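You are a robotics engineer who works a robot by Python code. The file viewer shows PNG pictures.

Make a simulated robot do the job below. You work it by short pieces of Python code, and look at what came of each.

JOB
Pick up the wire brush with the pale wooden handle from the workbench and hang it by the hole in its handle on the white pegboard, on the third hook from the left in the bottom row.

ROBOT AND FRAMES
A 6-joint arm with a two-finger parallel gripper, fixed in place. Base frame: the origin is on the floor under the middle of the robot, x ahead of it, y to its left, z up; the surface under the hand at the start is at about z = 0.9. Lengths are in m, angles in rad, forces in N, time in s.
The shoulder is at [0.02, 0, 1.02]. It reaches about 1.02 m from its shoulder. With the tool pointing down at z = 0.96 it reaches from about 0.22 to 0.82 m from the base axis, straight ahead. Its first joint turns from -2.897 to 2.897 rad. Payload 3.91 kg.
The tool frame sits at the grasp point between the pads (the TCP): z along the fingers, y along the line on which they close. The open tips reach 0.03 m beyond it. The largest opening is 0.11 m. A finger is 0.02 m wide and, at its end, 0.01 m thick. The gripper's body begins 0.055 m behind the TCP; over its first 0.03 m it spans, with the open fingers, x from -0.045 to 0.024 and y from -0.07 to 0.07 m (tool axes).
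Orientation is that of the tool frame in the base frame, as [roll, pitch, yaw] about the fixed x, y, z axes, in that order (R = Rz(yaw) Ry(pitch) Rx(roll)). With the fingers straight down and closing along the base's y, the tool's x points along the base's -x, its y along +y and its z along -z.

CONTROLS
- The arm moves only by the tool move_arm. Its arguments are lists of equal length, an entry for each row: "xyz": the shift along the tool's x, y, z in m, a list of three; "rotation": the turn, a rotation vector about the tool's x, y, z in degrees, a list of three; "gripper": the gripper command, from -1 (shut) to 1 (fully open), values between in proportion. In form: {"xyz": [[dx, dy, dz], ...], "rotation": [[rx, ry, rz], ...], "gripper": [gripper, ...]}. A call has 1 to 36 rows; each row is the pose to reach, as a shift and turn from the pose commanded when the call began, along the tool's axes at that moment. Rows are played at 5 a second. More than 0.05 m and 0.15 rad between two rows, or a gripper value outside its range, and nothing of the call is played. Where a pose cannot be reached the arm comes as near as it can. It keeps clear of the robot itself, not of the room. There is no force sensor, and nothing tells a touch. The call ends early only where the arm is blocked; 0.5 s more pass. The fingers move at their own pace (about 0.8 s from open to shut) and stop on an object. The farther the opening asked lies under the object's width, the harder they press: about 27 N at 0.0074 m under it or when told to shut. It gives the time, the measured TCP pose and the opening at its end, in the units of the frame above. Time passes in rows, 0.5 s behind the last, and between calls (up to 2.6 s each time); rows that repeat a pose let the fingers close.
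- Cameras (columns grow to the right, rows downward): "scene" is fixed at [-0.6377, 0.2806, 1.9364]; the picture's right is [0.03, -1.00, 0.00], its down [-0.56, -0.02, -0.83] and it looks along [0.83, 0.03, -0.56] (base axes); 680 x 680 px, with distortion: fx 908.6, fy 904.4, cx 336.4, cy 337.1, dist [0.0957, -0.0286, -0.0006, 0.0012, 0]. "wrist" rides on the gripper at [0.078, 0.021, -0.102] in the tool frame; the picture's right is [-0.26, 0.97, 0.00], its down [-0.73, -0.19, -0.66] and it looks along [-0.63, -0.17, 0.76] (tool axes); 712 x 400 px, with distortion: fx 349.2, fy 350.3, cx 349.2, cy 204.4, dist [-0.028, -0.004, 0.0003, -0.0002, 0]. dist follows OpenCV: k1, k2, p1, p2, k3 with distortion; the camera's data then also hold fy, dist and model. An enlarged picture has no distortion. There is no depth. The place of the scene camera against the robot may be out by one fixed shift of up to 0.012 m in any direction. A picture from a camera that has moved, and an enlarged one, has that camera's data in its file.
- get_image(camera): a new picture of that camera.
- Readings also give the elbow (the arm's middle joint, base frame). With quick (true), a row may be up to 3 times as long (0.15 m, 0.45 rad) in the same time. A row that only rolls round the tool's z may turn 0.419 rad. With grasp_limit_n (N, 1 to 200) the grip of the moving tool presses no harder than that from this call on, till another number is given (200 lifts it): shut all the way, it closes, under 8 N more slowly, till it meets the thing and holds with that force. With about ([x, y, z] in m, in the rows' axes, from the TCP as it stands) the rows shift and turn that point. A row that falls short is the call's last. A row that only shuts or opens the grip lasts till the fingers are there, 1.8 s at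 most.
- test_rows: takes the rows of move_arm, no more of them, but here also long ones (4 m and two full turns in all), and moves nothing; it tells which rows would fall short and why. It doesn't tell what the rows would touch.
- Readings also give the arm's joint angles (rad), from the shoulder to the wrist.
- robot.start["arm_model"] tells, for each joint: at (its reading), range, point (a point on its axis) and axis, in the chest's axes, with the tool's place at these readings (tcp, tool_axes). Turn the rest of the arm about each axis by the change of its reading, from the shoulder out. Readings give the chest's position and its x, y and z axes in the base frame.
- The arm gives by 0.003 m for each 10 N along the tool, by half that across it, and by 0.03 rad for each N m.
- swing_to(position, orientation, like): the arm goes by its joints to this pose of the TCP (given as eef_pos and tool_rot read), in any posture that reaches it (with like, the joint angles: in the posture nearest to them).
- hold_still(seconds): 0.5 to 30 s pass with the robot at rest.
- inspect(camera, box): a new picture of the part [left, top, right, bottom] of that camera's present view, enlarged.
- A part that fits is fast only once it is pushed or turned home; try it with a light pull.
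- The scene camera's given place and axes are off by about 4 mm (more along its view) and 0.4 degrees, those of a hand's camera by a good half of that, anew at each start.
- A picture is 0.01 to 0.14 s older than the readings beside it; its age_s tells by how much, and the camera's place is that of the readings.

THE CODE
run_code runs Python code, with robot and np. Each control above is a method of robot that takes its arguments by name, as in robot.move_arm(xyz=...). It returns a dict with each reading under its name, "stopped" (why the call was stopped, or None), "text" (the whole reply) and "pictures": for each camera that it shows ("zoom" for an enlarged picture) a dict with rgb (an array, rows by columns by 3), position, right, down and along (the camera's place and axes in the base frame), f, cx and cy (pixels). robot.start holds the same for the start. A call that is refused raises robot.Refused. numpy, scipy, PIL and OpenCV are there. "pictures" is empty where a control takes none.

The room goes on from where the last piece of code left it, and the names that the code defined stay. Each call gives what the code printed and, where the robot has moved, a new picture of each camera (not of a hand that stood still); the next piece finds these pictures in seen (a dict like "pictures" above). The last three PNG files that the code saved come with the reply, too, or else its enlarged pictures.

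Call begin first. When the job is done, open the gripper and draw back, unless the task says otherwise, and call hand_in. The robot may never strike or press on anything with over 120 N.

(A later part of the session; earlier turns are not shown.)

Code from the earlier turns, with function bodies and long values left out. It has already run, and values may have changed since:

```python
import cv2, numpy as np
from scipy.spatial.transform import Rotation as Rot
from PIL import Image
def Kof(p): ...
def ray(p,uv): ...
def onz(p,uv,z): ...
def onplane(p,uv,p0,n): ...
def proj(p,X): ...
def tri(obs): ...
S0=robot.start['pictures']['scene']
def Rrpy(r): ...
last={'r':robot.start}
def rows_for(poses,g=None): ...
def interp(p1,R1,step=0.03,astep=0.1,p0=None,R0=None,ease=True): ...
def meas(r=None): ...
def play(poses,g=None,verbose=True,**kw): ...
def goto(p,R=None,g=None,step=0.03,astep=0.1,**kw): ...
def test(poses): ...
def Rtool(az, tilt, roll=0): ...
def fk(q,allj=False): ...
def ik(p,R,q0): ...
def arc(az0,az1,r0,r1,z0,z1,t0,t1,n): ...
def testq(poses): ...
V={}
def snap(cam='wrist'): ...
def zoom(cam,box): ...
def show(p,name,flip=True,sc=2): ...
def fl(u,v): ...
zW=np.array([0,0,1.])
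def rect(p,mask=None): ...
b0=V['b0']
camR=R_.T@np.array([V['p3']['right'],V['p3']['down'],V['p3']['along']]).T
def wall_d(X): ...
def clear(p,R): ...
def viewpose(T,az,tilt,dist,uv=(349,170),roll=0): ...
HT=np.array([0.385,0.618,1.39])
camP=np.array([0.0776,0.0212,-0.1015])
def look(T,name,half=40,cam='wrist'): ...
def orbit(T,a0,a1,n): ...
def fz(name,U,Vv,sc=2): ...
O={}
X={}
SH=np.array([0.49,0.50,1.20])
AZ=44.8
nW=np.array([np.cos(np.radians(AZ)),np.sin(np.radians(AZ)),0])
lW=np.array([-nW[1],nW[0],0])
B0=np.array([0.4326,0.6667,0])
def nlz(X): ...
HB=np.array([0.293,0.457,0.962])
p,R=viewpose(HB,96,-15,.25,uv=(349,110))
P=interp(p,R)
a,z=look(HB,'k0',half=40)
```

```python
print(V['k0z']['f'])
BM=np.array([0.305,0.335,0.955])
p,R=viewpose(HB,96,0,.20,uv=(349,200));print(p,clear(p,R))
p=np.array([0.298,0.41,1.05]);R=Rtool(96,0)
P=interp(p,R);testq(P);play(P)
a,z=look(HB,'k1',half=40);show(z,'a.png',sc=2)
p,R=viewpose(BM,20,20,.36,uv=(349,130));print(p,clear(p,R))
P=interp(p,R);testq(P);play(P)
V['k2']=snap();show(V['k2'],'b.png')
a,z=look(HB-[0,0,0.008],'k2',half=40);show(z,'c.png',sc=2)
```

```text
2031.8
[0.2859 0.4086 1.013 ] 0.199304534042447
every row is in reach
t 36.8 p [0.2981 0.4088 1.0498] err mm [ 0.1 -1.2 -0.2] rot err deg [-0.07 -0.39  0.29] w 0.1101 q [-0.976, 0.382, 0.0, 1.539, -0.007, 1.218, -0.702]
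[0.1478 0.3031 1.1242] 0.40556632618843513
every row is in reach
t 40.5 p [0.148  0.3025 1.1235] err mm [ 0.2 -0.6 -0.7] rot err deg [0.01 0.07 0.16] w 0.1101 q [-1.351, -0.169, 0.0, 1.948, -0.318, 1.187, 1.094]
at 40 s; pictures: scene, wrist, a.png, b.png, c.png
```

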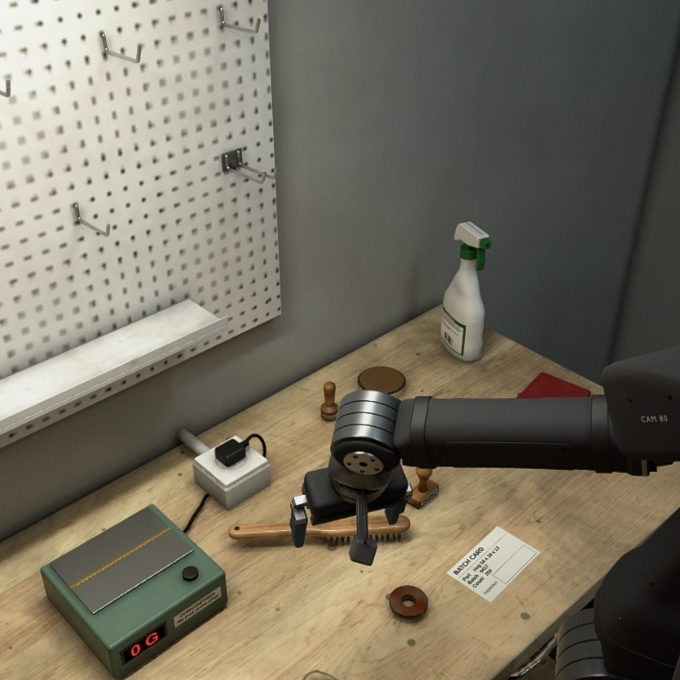

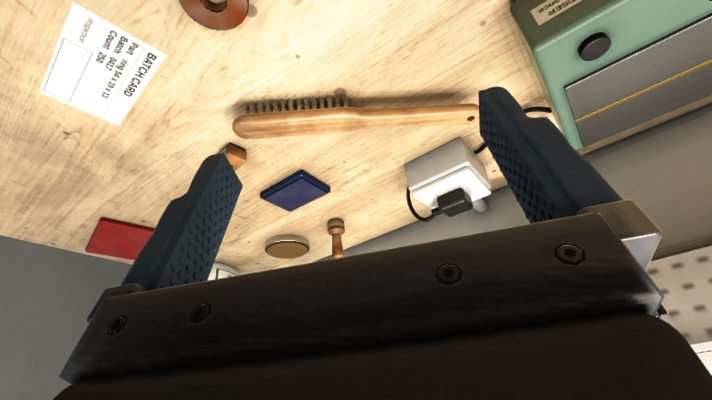

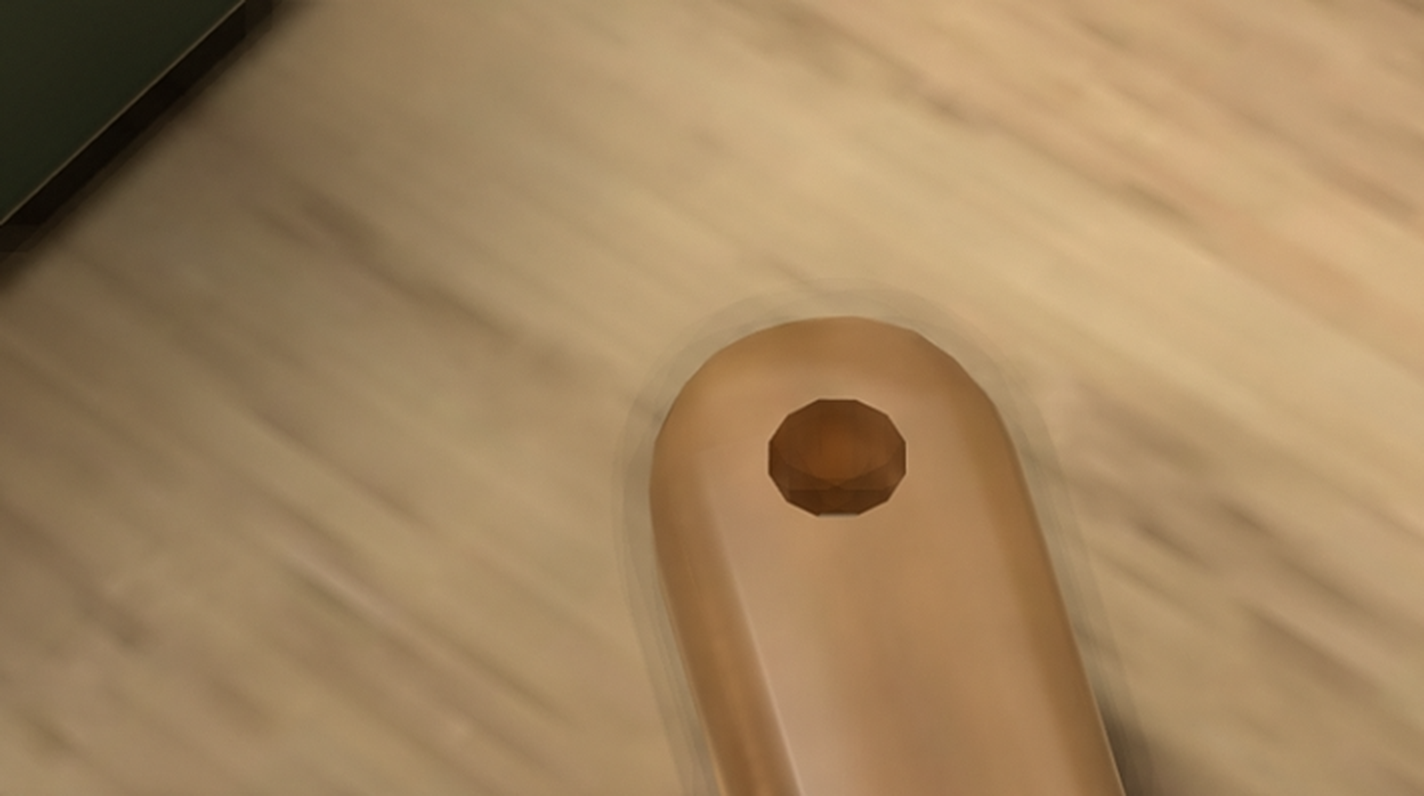

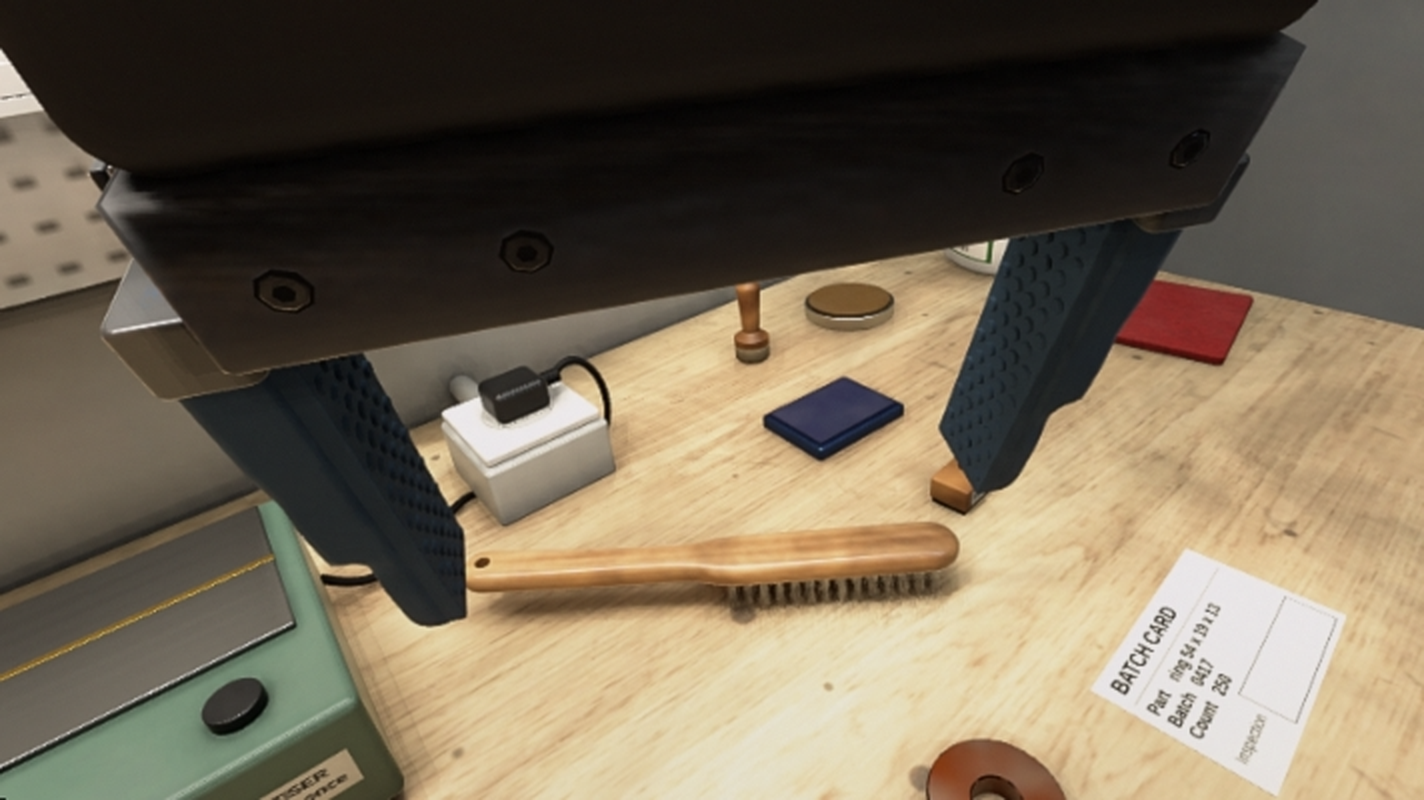

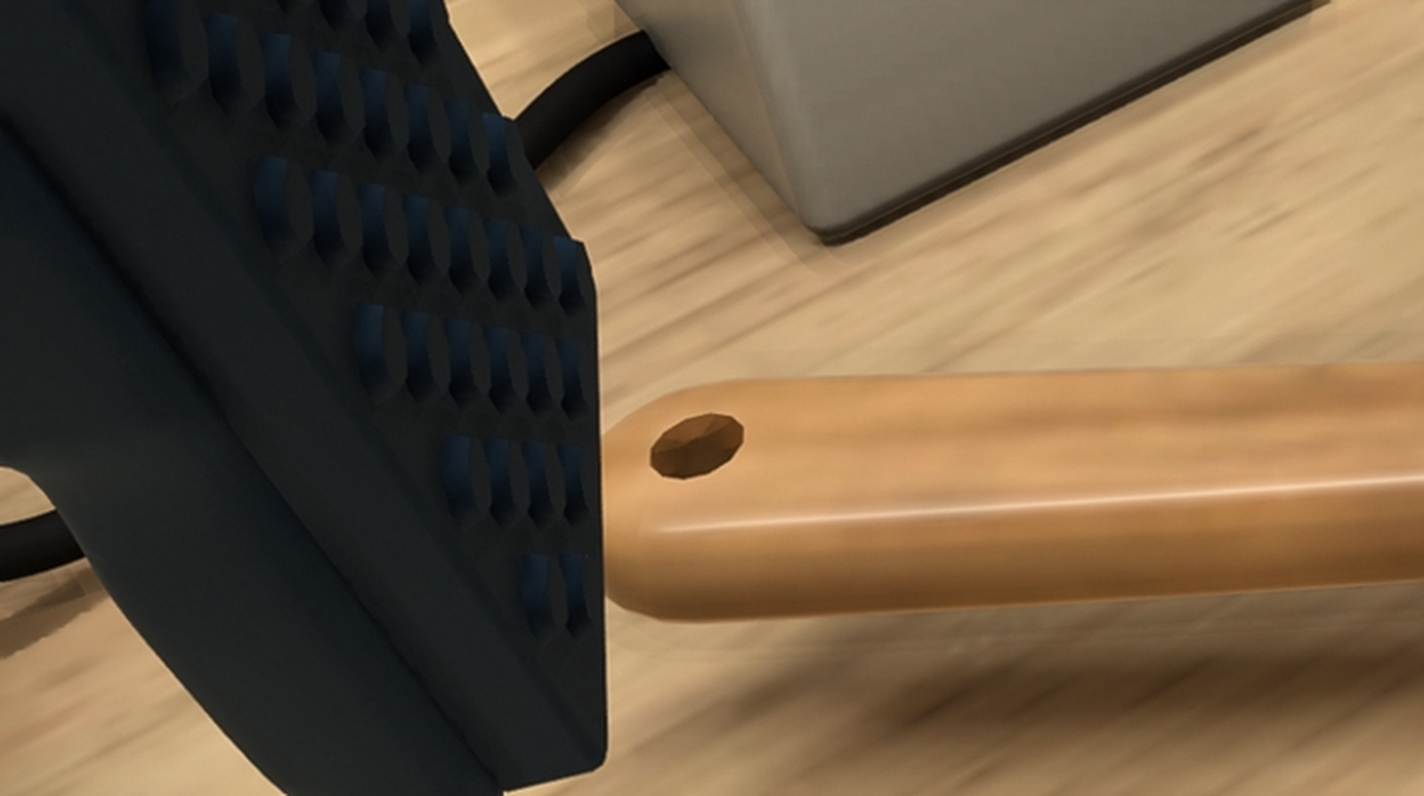

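```python
O['hole']=[fz('k0z',795,309),fz('k1z',837.5,457),fz('k2z',697,446)]
O['spot']=[fz('k2',829,686),(S0,(364,591))]
O['spot1']=[fz('k2',742,614),(b0,(299.5,51))]
O['sockc']=[fz('k2',505,524),(V['k0'],(191,88))]
O['spot2']=[fz('k2',458,752),(b0,(400.5,26))]
for k in ['hole','spot','spot1','sockc','spot2']:
    X[k],res=tri(O[k]);print(k,X[k],res)
H=X['hole']
for n,ptsl in [('k0z',[(731,310),(859,310),(795,245),(795,374),(613,320),(970,300),(740,135),(785,290),(839,345),(722,796),(1090,796)]),('k1z',[(769,457),(906,457),(838,399),(838,515)])]:
    Q=[onz(*fz(n,*u),H[2]) for u in ptsl];print(n,np.linalg.norm(Q[0]-Q[1]),np.linalg.norm(Q[2]-Q[3]))
# thickness from bottom rim
for T in [0.012,0.014,0.016,0.018,0.02]:
    a=onz(*fz('k0z',779,290),H[2]-T);b=onz(*fz('k0z',839,348),H[2]-T);print(T,np.linalg.norm((a-H)[:2]),np.linalg.norm((b-H)[:2]),(a-H)[:2],(b-H)[:2])
print('head end',onz(*fz('k2',959,546),H[2]-0.008),onz(b0,(204.5,8),H[2]-0.008), 'neck',onz(*fz('k2',690,562),H[2]-0.004))
z=zoom('wrist',[220,70,380,160]);V['k2y']=z;show(z,'a.png')
```

```text
hole [0.301  0.4662 0.94  ] [array([3., 3.]), array([-1.1, -1.3]), array([-2.1,  0.9])]
spot [0.4367 0.2752 0.6676] [array([-3.7, -0.3]), array([-3.5, -0.3])]
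spot1 [0.3058 0.3292 0.8987] [array([0.4, 0. ]), array([-0.3, -0.2])]
sockc [0.3856 0.4551 0.9301] [array([-24.6,  22. ]), array([50. , 26.1])]
spot2 [0.1767 0.3936 0.9773] [array([-25. ,   7.2]), array([14.6,  5. ])]
k0z 0.008392695404429463 0.008368082397648042
k1z 0.008432886867214648 0.008410508896551008
0.012 0.0035528838930003396 0.004416385565329435 [0.0008 0.0035] [ 0.0043 -0.001 ]
0.014 0.004017067545948438 0.0045973240918511255 [0.0011 0.0039] [ 0.0046 -0.0006]
0.016 0.00448412265466732 0.0048161640146429235 [0.0013 0.0043] [ 0.0048 -0.0002]
0.018 0.004953237012026285 0.005067997878149741 [0.0015 0.0047] [0.0051 0.0002]
0.02 0.0054238763273448745 0.005348166866925647 [0.0017 0.0051] [0.0053 0.0006]
head end [0.3237 0.2134 0.932 ] [0.3356 0.2168 0.932 ] neck [0.3064 0.3534 0.936 ]
at 40 s; pictures: a.png
```

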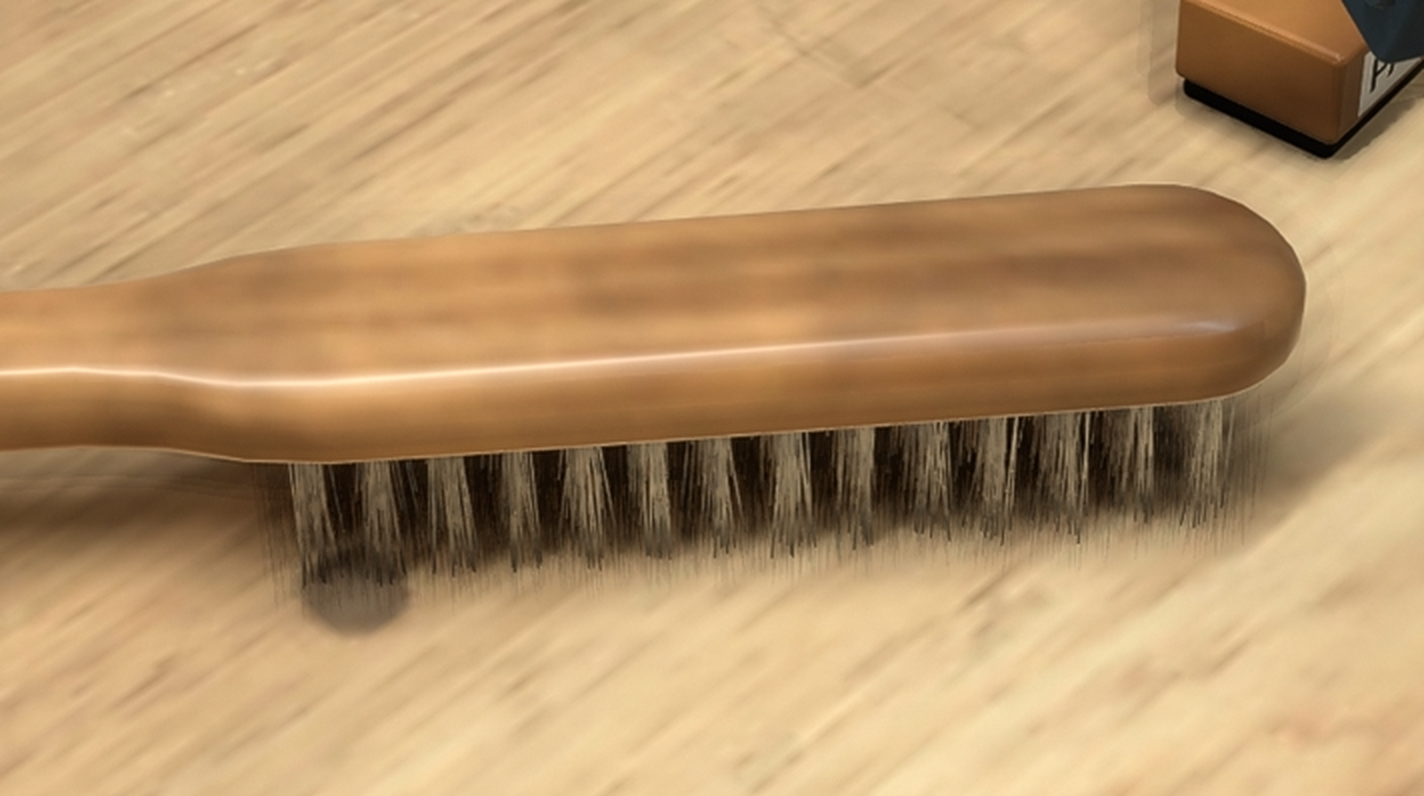

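```python
TIP=X['tip'].copy();BEND=X['bend'].copy();ROOT=X['root'].copy()
def virtcam(p,R):
    c=dict(V['k1']);c['position']=p+R@camP;M=R@camR;c['right'],c['down'],c['along']=M.T;return c
def Rbrush(th):  # brush frame at the hook, columns: a (hole->head), w, u (hole axis, out of the back); th = hole axis elevation
    t=np.radians(th);u=-nW*np.cos(t)+zW*np.sin(t);a=-nW*np.sin(t)-zW*np.cos(t)
    return np.array([a,np.cross(u,a),u]).T
def grasp_in_brush(dg,beta,zg):
    b=np.radians(beta);z=np.array([-np.sin(b),0,-np.cos(b)]);x=np.array([np.cos(b),0,-np.sin(b)]);y=np.cross(z,x)
    return np.array([dg,0,0])-zg*z,np.array([x,y,z]).T
edge=lambda u:276+(u-214)*(220-276)/(526-214)
for dg,beta,zg in [(0.04,10,0.015),(0.04,15,0.015),(0.04,20,0.015),(0.05,15,0.015),(0.05,20,0.015),(0.035,15,0.018)]:
    pg,Rg=grasp_in_brush(dg,beta,zg)
    out=[]
    q=[-1,0.3,0,1,0,1,0]
    for th,C in [(66,TIP+0.02*Rbrush(66)[:,2]),(66,TIP),(40,BEND),(15,BEND)]:
        Rb=Rbrush(th);p=C+Rb@pg;R=Rb@Rg;q,e=ik(p,R,q);c=virtcam(p,R)
        uv=proj(c,[C+0.0075*Rb[:,2],C-0.012*Rb[:,0],TIP,BEND,ROOT])
        print(dg,beta,th,q.round(2),round(e,3),'clr',round(clear(p,R),3),'margin px',[int(edge(u)-v) for u,v in uv])
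```

```text
0.04 10 66 [-1.12  0.54  0.    0.47 -0.19  1.56  0.29] 0.0 clr 0.11 margin px [13, 12, 57, 85, 55]
0.04 10 66 [-1.12  0.53  0.    0.53 -0.19  1.51  0.29] 0.0 clr 0.102 margin px [13, 12, 26, 58, 33]
0.04 10 40 [-1.15  0.33  0.    1.09 -0.47  0.77  0.54] 0.0 clr 0.082 margin px [13, 12, -15, 26, 56]
0.04 10 15 [-1.16  0.31  0.    1.36 -1.58  0.38  1.62] 0.0 clr 0.069 margin px [13, 12, -12, 26, 100]
0.04 15 66 [-1.13  0.47  0.    0.61 -0.22  1.42  0.31] 0.0 clr 0.11 margin px [19, 20, 65, 94, 70]
0.04 15 66 [-1.13  0.47  0.    0.66 -0.22  1.37  0.32] 0.0 clr 0.102 margin px [19, 20, 32, 65, 47]
0.04 15 40 [-1.16  0.3   0.    1.16 -0.58  0.65  0.64] 0.0 clr 0.083 margin px [19, 20, -8, 32, 69]
0.04 15 15 [-1.16  0.31  0.    1.4  -1.92  0.41  1.94] 0.0 clr 0.07 margin px [19, 20, -4, 32, 112]
0.04 20 66 [-1.14  0.41  0.    0.72 -0.26  1.28  0.34] 0.0 clr 0.109 margin px [25, 27, 72, 103, 84]
0.04 20 66 [-1.14  0.42  0.    0.76 -0.26  1.24  0.35] 0.0 clr 0.101 margin px [25, 27, 38, 72, 61]
0.04 20 40 [-1.16  0.29  0.    1.23 -0.73  0.55  0.79] 0.0 clr 0.083 margin px [25, 27, -1, 38, 82]
0.04 20 15 [-1.16  0.33  0.    1.43 -2.19  0.47  2.21] 0.0 clr 0.069 margin px [25, 27, 3, 38, 124]
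0.05 15 66 [-1.14  0.44  0.    0.66 -0.23  1.4   0.32] 0.0 clr 0.119 margin px [9, 10, 53, 82, 61]
0.05 15 66 [-1.13  0.44  0.    0.71 -0.23  1.35  0.33] 0.0 clr 0.111 margin px [9, 10, 22, 53, 40]
0.05 15 40 [-1.16  0.29  0.    1.2  -0.6   0.64  0.67] 0.0 clr 0.089 margin px [9, 10, -17, 22, 60]
0.05 15 15 [-1.16  0.31  0.    1.43 -1.97  0.42  2.  ] 0.0 clr 0.073 margin px [9, 10, -12, 22, 101]
0.05 20 66 [-1.15  0.38  0.    0.77 -0.27  1.26  0.35] 0.0 clr 0.119 margin px [16, 19, 62, 92, 77]
0.05 20 66 [-1.14  0.39  0.    0.81 -0.27  1.22  0.36] 0.0 clr 0.11 margin px [16, 19, 29, 62, 54]
0.05 20 40 [-1.17  0.27  0.    1.26 -0.76  0.54  0.82] 0.0 clr 0.089 margin px [16, 19, -8, 29, 74]
0.05 20 15 [-1.16  0.33  0.    1.46 -2.22  0.48  2.25] 0.0 clr 0.072 margin px [16, 19, -3, 29, 113]
0.035 15 66 [-1.13  0.48  0.    0.57 -0.22  1.44  0.31] 0.0 clr 0.107 margin px [29, 29, 74, 103, 76]
0.035 15 66 [-1.13  0.48  0.    0.63 -0.22  1.39  0.31] 0.0 clr 0.099 margin px [29, 29, 42, 74, 54]
0.035 15 40 [-1.16  0.31  0.    1.15 -0.57  0.67  0.63] 0.0 clr 0.082 margin px [29, 29, 1, 42, 77]
0.035 15 15 [-1.16  0.31  0.    1.4  -1.89  0.4   1.92] 0.0 clr 0.072 margin px [29, 29, 4, 42, 120]
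at 40 s; pictures: none, as the robot has not moved
```

```python
DG,BETA,ZG=0.042,16,0.015
pg,Rg=grasp_in_brush(DG,BETA,ZG)
def Rtable(head):
    a=-np.array([np.cos(np.radians(head)),np.sin(np.radians(head)),0]);u=zW;return np.array([a,np.cross(u,a),u]).T
Rb=Rtable(96.4);C=H-0.0075*zW
pG,RG=C+Rb@pg,Rb@Rg
print(pG,Rot.from_matrix(RG@Rtool(96.4,16).T).magnitude())
P=interp(pG+[0,-0.03,0.10],RG);testq(P);play(P,g=0.0)
V['g0']=snap()
def brush_outline(C,Rb):
    s=[(-0.012,0),(-0.0085,0.0085),(0,0.012),(0.05,0.012),(0.105,0.012),(0.12,0.0165),(0.235,0.0165),(0.2467,0.0117),(0.2515,0)]
    s=s+[(a,-b) for a,b in s[::-1]]
    return np.array([C+Rb@np.array([a,b,0]) for a,b in s])
def overlay(p,lines,name,sc=2,flip=True,pts=()):
    im=cv2.resize(p['rgb'],None,fx=sc,fy=sc,interpolation=cv2.INTER_CUBIC)
    for L in lines:
        uv=(proj(p,L)+.5)*sc-.5
        cv2.polylines(im,[np.round(uv*16).astype(np.int32)],False,(0,255,255),1,cv2.LINE_AA,4)
    for X_ in pts:
        uv=(proj(p,X_)[0]+.5)*sc-.5; cv2.drawMarker(im,tuple(np.round(uv).astype(int)),(255,0,0),cv2.MARKER_CROSS,9,1)
    Image.fromarray(np.ascontiguousarray(im[::-1,::-1] if flip else im)).save(name)
overlay(V['g0'],[brush_outline(C,Rb)],'a.png',pts=[H]);overlay(V['k2'],[brush_outline(C,Rb)],'b.png',pts=[H])
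```

```text
[0.3062 0.4204 0.9469] 4.759705020207878e-17
every row is in reach
t 44.0 p [0.3077 0.3892 1.0473] err mm [ 1.5 -1.2  0.4] rot err deg [-0.16 -0.22  0.18] w 0.0546 q [-0.85, 0.284, 0.0, 1.696, 0.244, 0.984, -0.955]
at 44 s; pictures: scene, wrist, a.png, b.png
```

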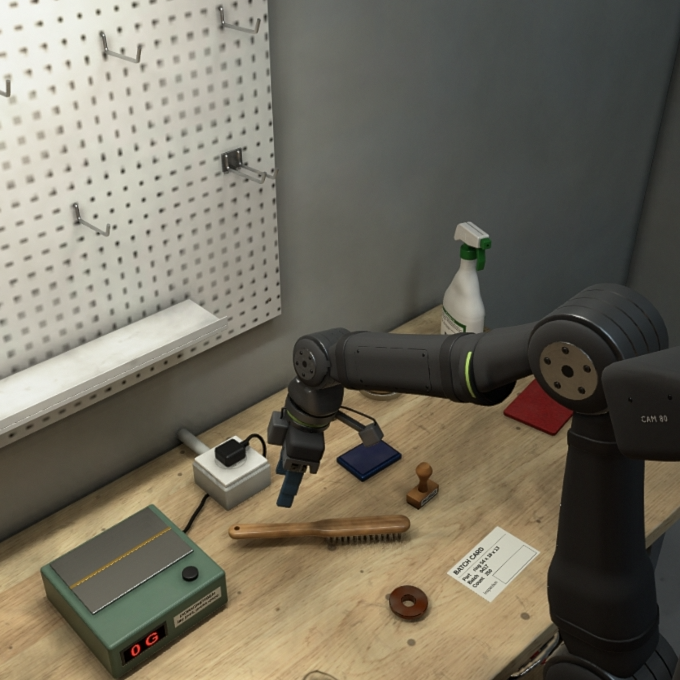

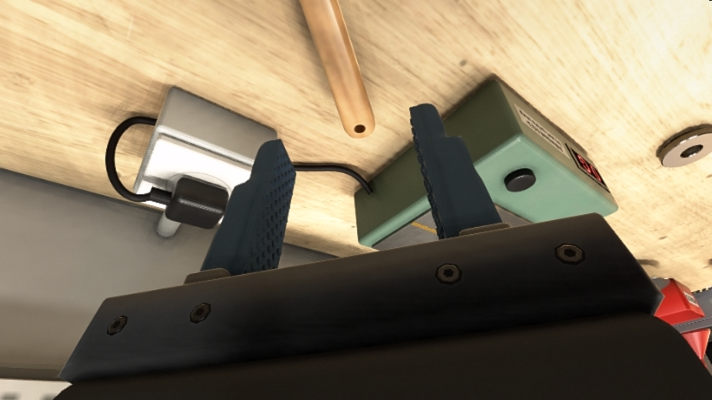

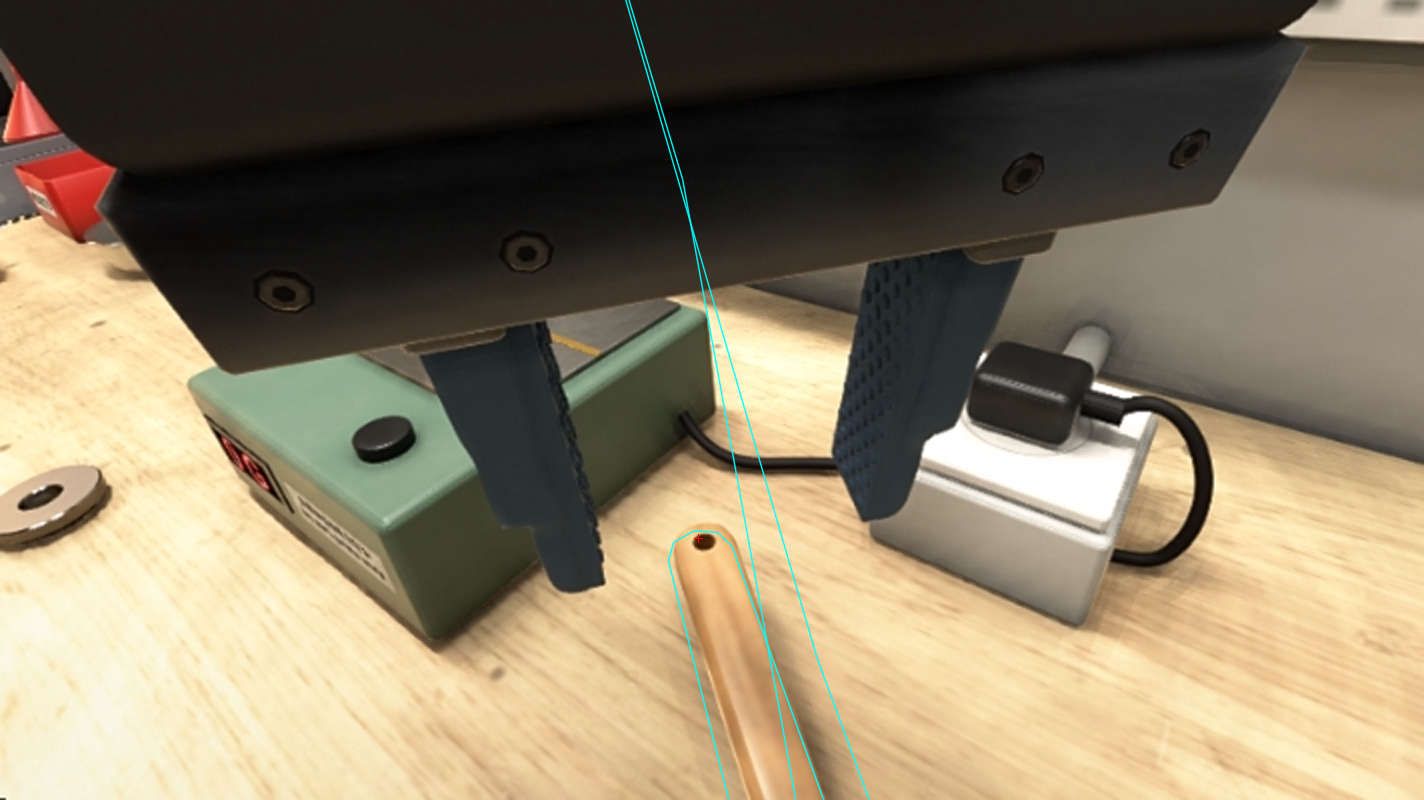

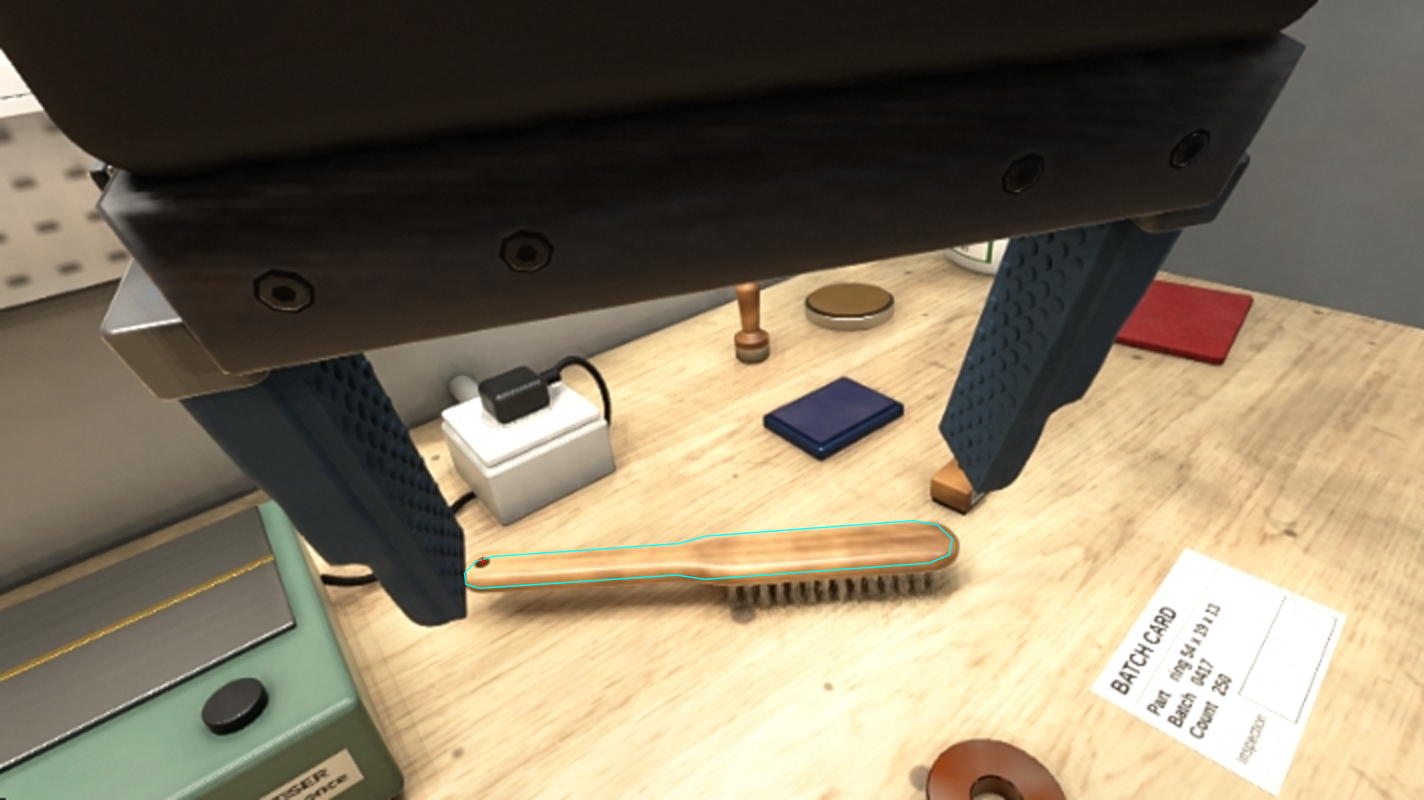

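```python
Cs=[]
for n,pairs in [('k0z',[((722,796),(1090,796)),((632,430),(998,430))]),('k1z',[((720,796),(1125,796))])]:
    for a,b in pairs:
        A,B=onz(*fz(n,*a),0.9325),onz(*fz(n,*b),0.9325);print(n,(A+B)/2,np.linalg.norm(A-B))
def topview(p,z=0.9325,sc=4000):
    xs=np.arange(0.35,0.27,-1/sc);ys=np.arange(0.49,0.20,-1/sc)
    Y,Xx=np.meshgrid(ys,xs);P=np.stack([Xx,Y,Xx*0+z],-1)
    uv=proj(p,P.reshape(-1,3)).reshape(Y.shape+(2,)).astype(np.float32)
    Xc=(P-p['position']);c=Xc@p['along'];bad=(np.linalg.norm(Xc,axis=-1)/np.maximum(c,1e-3))>1.7
    uv[bad]=-10
    im=cv2.remap(p['rgb'],uv[...,0],uv[...,1],cv2.INTER_CUBIC)
    L=brush_outline(C,Rb);px=np.stack([(0.49-L[:,1])*sc,(0.35-L[:,0])*sc],1)
    cv2.polylines(im,[np.round(px*16).astype(np.int32)],False,(0,255,255),1,cv2.LINE_AA,4)
    return im
Image.fromarray(np.vstack([topview(V[k]) for k in ['b0','k0','k1','g0']])).save('a.png')
```

```text
k0z [0.3047 0.4359 0.9325] 0.023644926087170188
k0z [0.3024 0.4593 0.9325] 0.02437173918702358
k1z [0.3033 0.4468 0.9325] 0.02426205408410802
at 44 s; pictures: a.png
```

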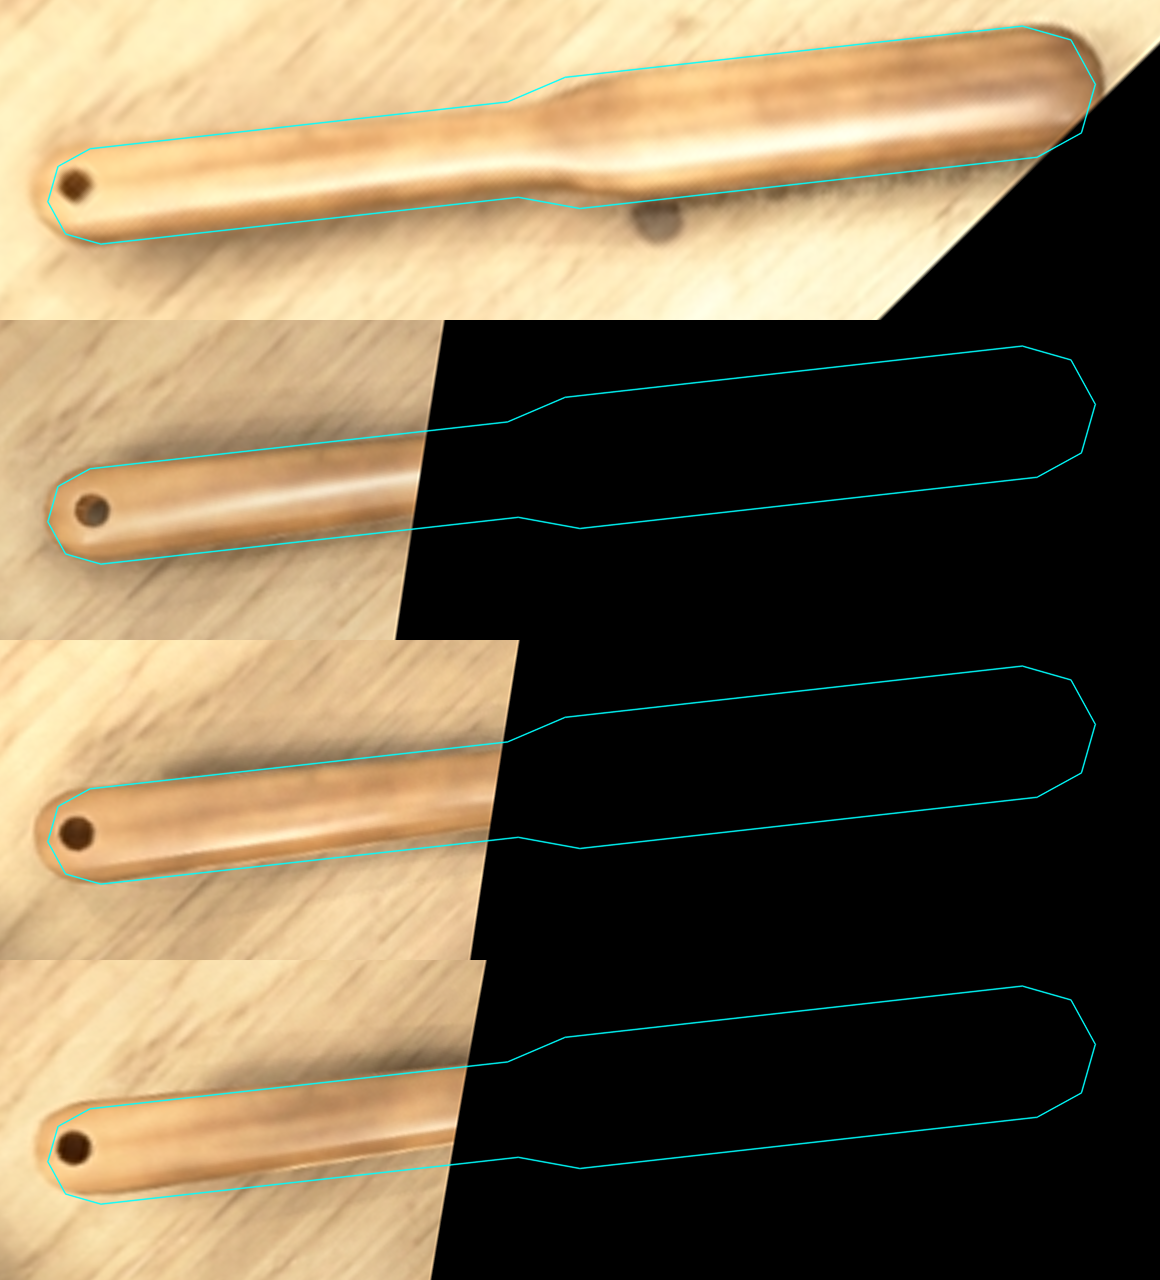

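```python
C=H-0.0075*zW+np.array([0.0005,0,0]);pG,RG=C+Rb@pg,Rb@Rg
P=interp(pG+[0,0,0.04],RG,step=0.02);P+=interp(pG,RG,step=0.01,p0=pG+[0,0,0.04],R0=RG)+[(pG,RG)]
testq(P);play(P)
a,z=look(H,'g1',half=40);show(z,'a.png')
z=zoom('scene',[215,470,335,590]);V['g1s']=z;show(z,'b.png',flip=False,sc=1)
```

```text
every row is in reach
!!! STOP None time_s: 46.9
eef_pos: [0.3096, 0.421, 0.9615]
tool_rot: [3.125, 0.284, -1.465]
grip_width: 0.0549
joint angles: [-0.885, 0.459, 0.0, 1.717, 0.3, 0.798, -0.988]
elbow: [0.1219, 0.1241, 1.4074]
joints allow a turn about the tool's z of: [4.014, -1.92]
chest position: [-0.0003, -0.0009, 1.0202]
chest axes: [[1.0, 0.0, 0.0003], [0.0, 1.0, 0.0005], [-0.0003, -0.0005, 1.0]]
at 47 s; pictures: scene, wrist, a.png, b.png
```

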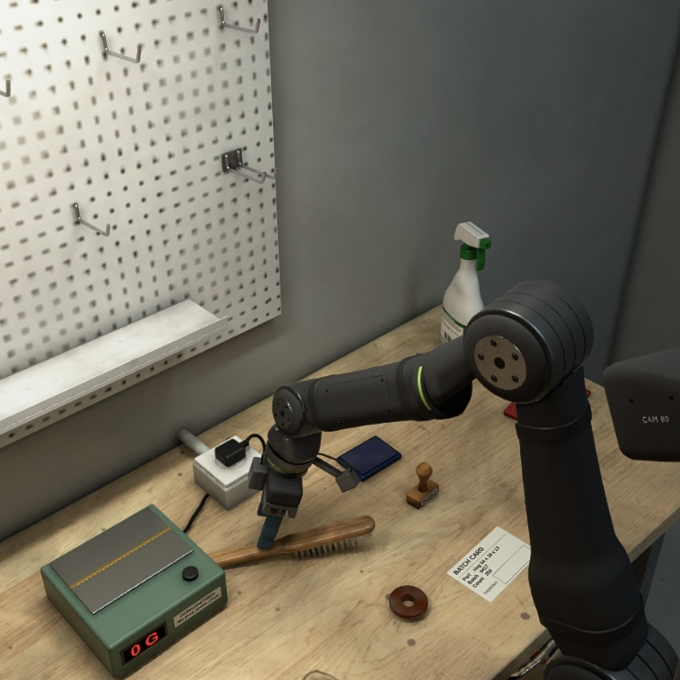

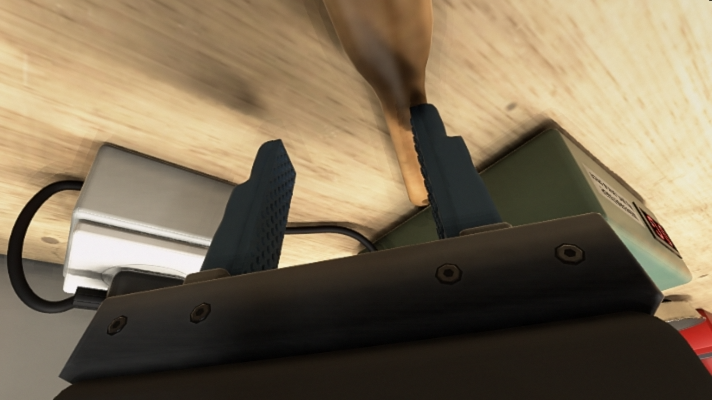

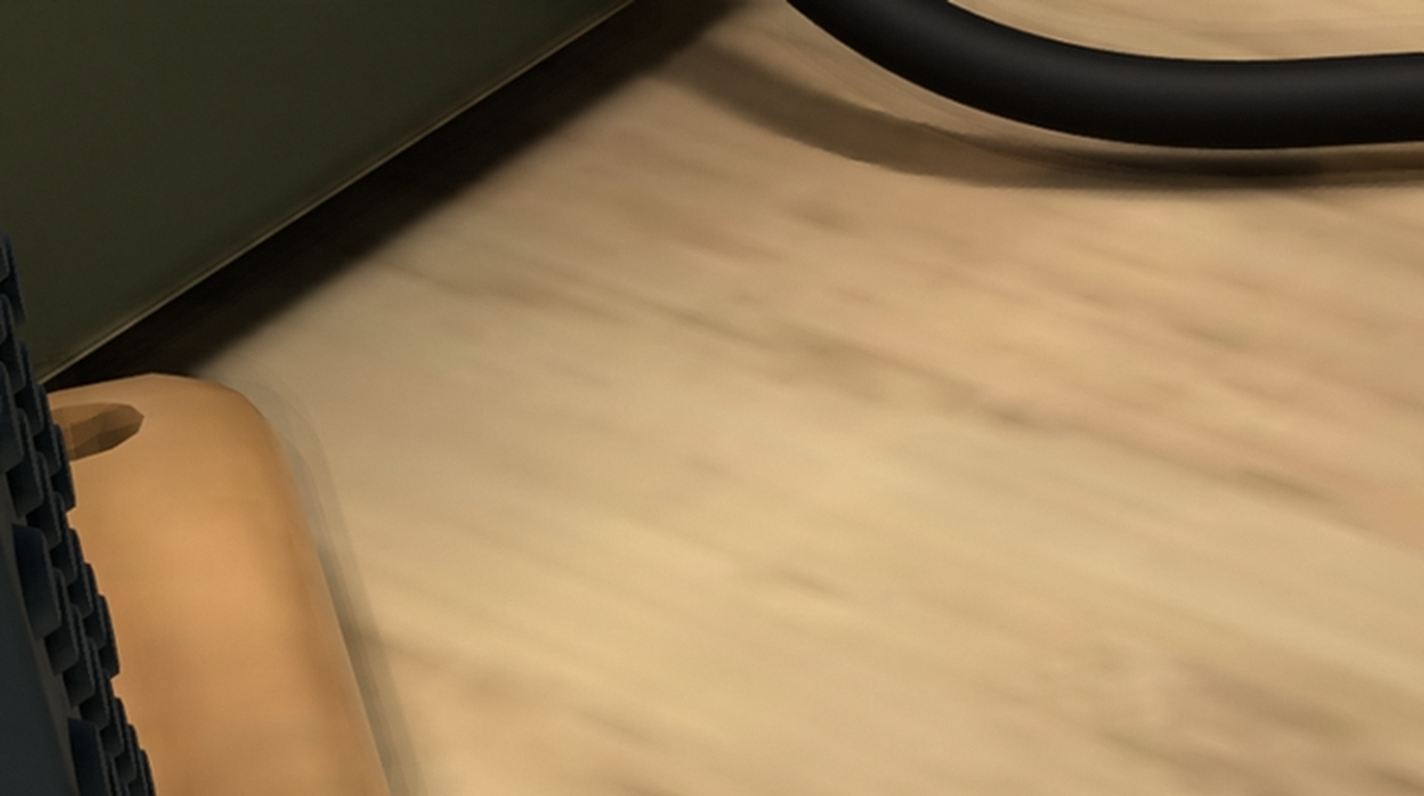

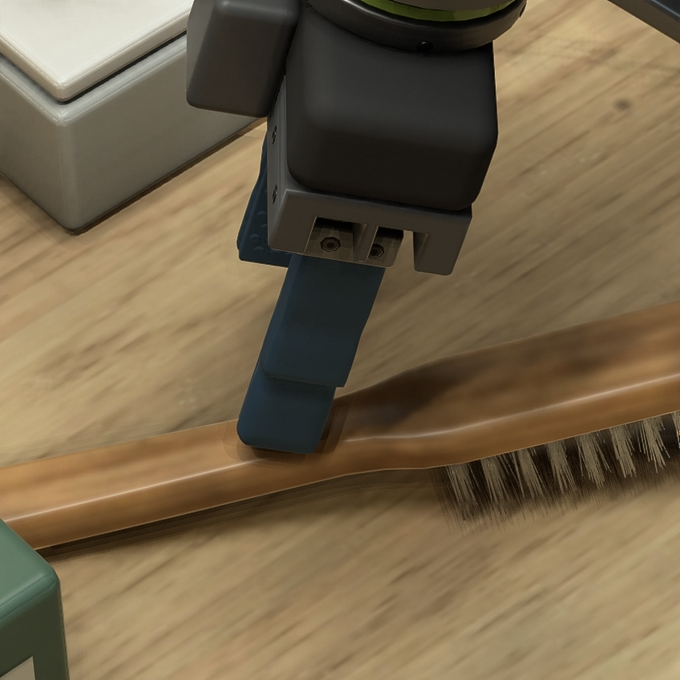

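```python
P=interp(pG+[0,0,0.05],RG,step=0.005,ease=False)+interp(pG+[0,-0.02,0.12],RG,step=0.02,p0=pG+[0,0,0.05],R0=RG)
play(P)
r=robot.hold_still(seconds=1.0);last['r']=r
V['g2']=snap();show(V['g2'],'a.png')
z=zoom('scene',[180,440,420,620]);show(z,'b.png',flip=False,sc=1.5)
```

```text
t 50.8 p [0.3083 0.3998 1.0687] err mm [ 1.6 -0.6  1.8] rot err deg [ 0.01 -0.2   0.06] w 0.0546 q [-0.864, 0.279, 0.0, 1.646, 0.234, 1.033, -0.92]
at 52 s; pictures: scene, wrist, a.png, b.png
```

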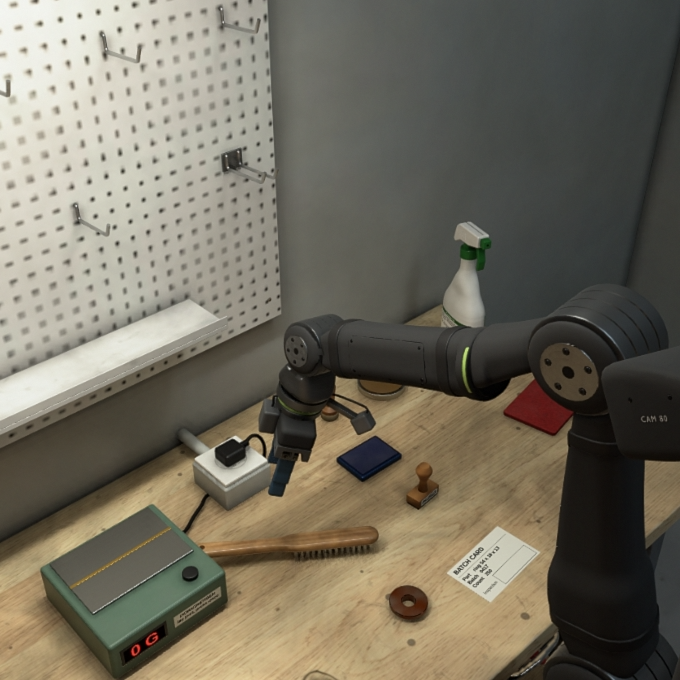

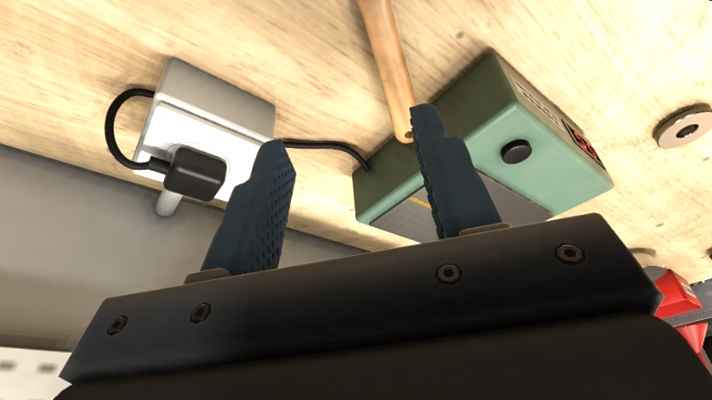

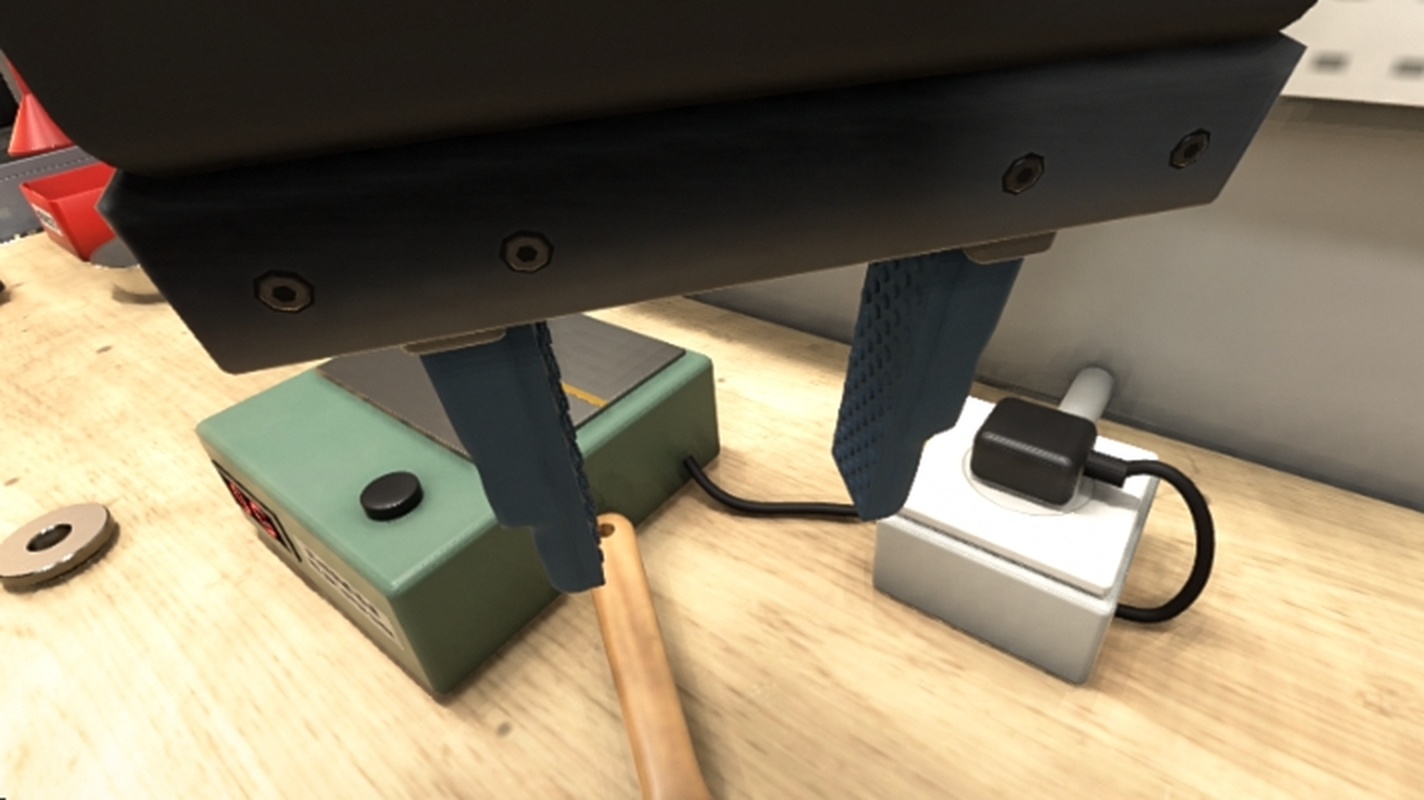

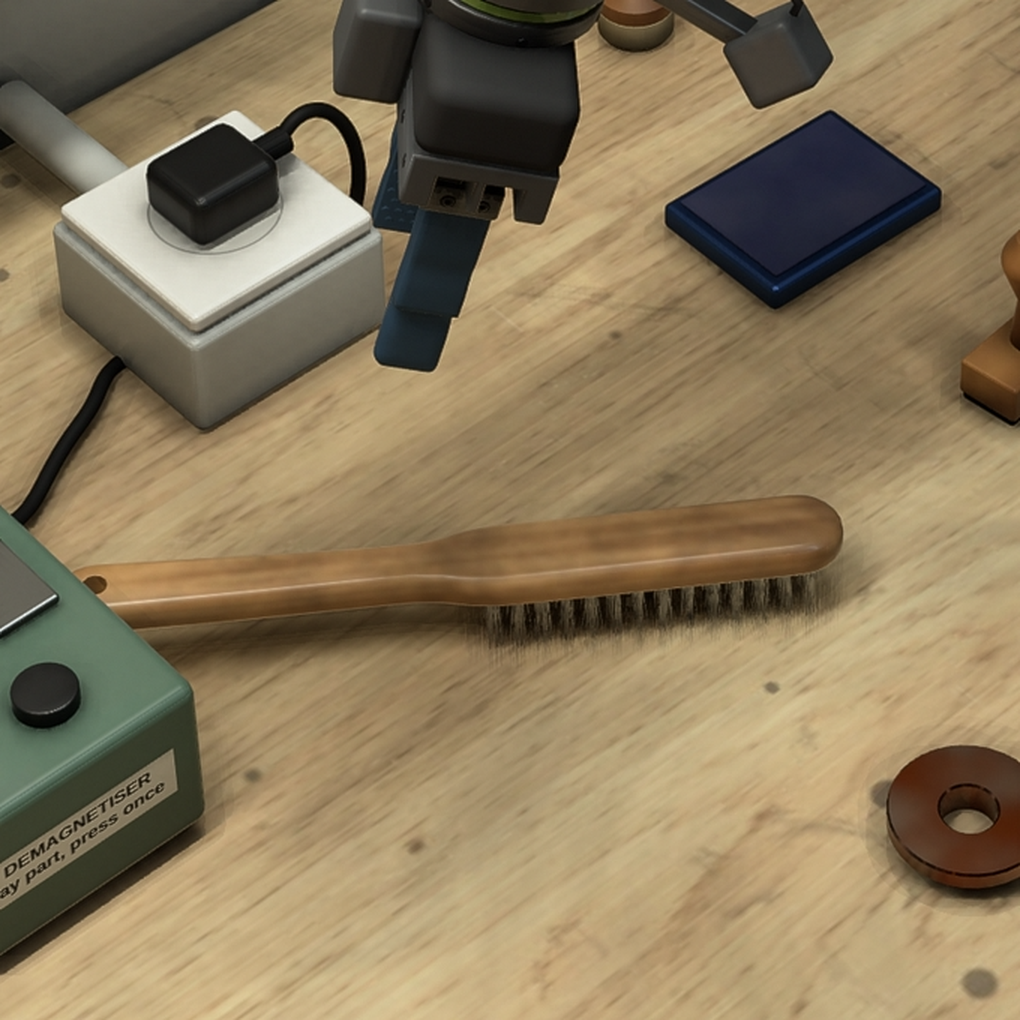

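```python
H2=onz(*fz('g2',607,530),0.94);print(H2)
p,R=viewpose(H2,96,-8,.27,uv=(349,150));print(p,clear(p,R))
P=interp(p,R);testq(P);play(P,g=0.0)
a,z=look(H2,'k3',half=40);show(z,'a.png');show(a,'b.png')
p,R=viewpose(H2,96,5,.33,uv=(349,200));print(p,clear(p,R))
P=interp(p,R);testq(P);play(P)
a,z=look(H2,'k4',half=40);show(z,'c.png')
```

```text
[0.2648 0.5103 0.94  ]
[0.2535 0.4658 1.0743] 0.1650852881409764
every row is in reach
t 53.6 p [0.2538 0.4658 1.0754] err mm [0.3 0.  1.1] rot err deg [-0.06 -0.21 -0.02] w 0.0546 q [-1.134, 0.476, 0.0, 1.346, -0.075, 1.44, -0.525]
[0.246  0.3663 1.0784] 0.26055582011463
every row is in reach
t 55.3 p [0.2461 0.3664 1.0786] err mm [0.1 0.1 0.2] rot err deg [-0.23 -0.17  0.05] w 0.0546 q [-0.995, 0.182, 0.0, 1.714, 0.052, 1.178, -0.7]
at 55 s; pictures: scene, wrist, a.png, b.png, c.png
```

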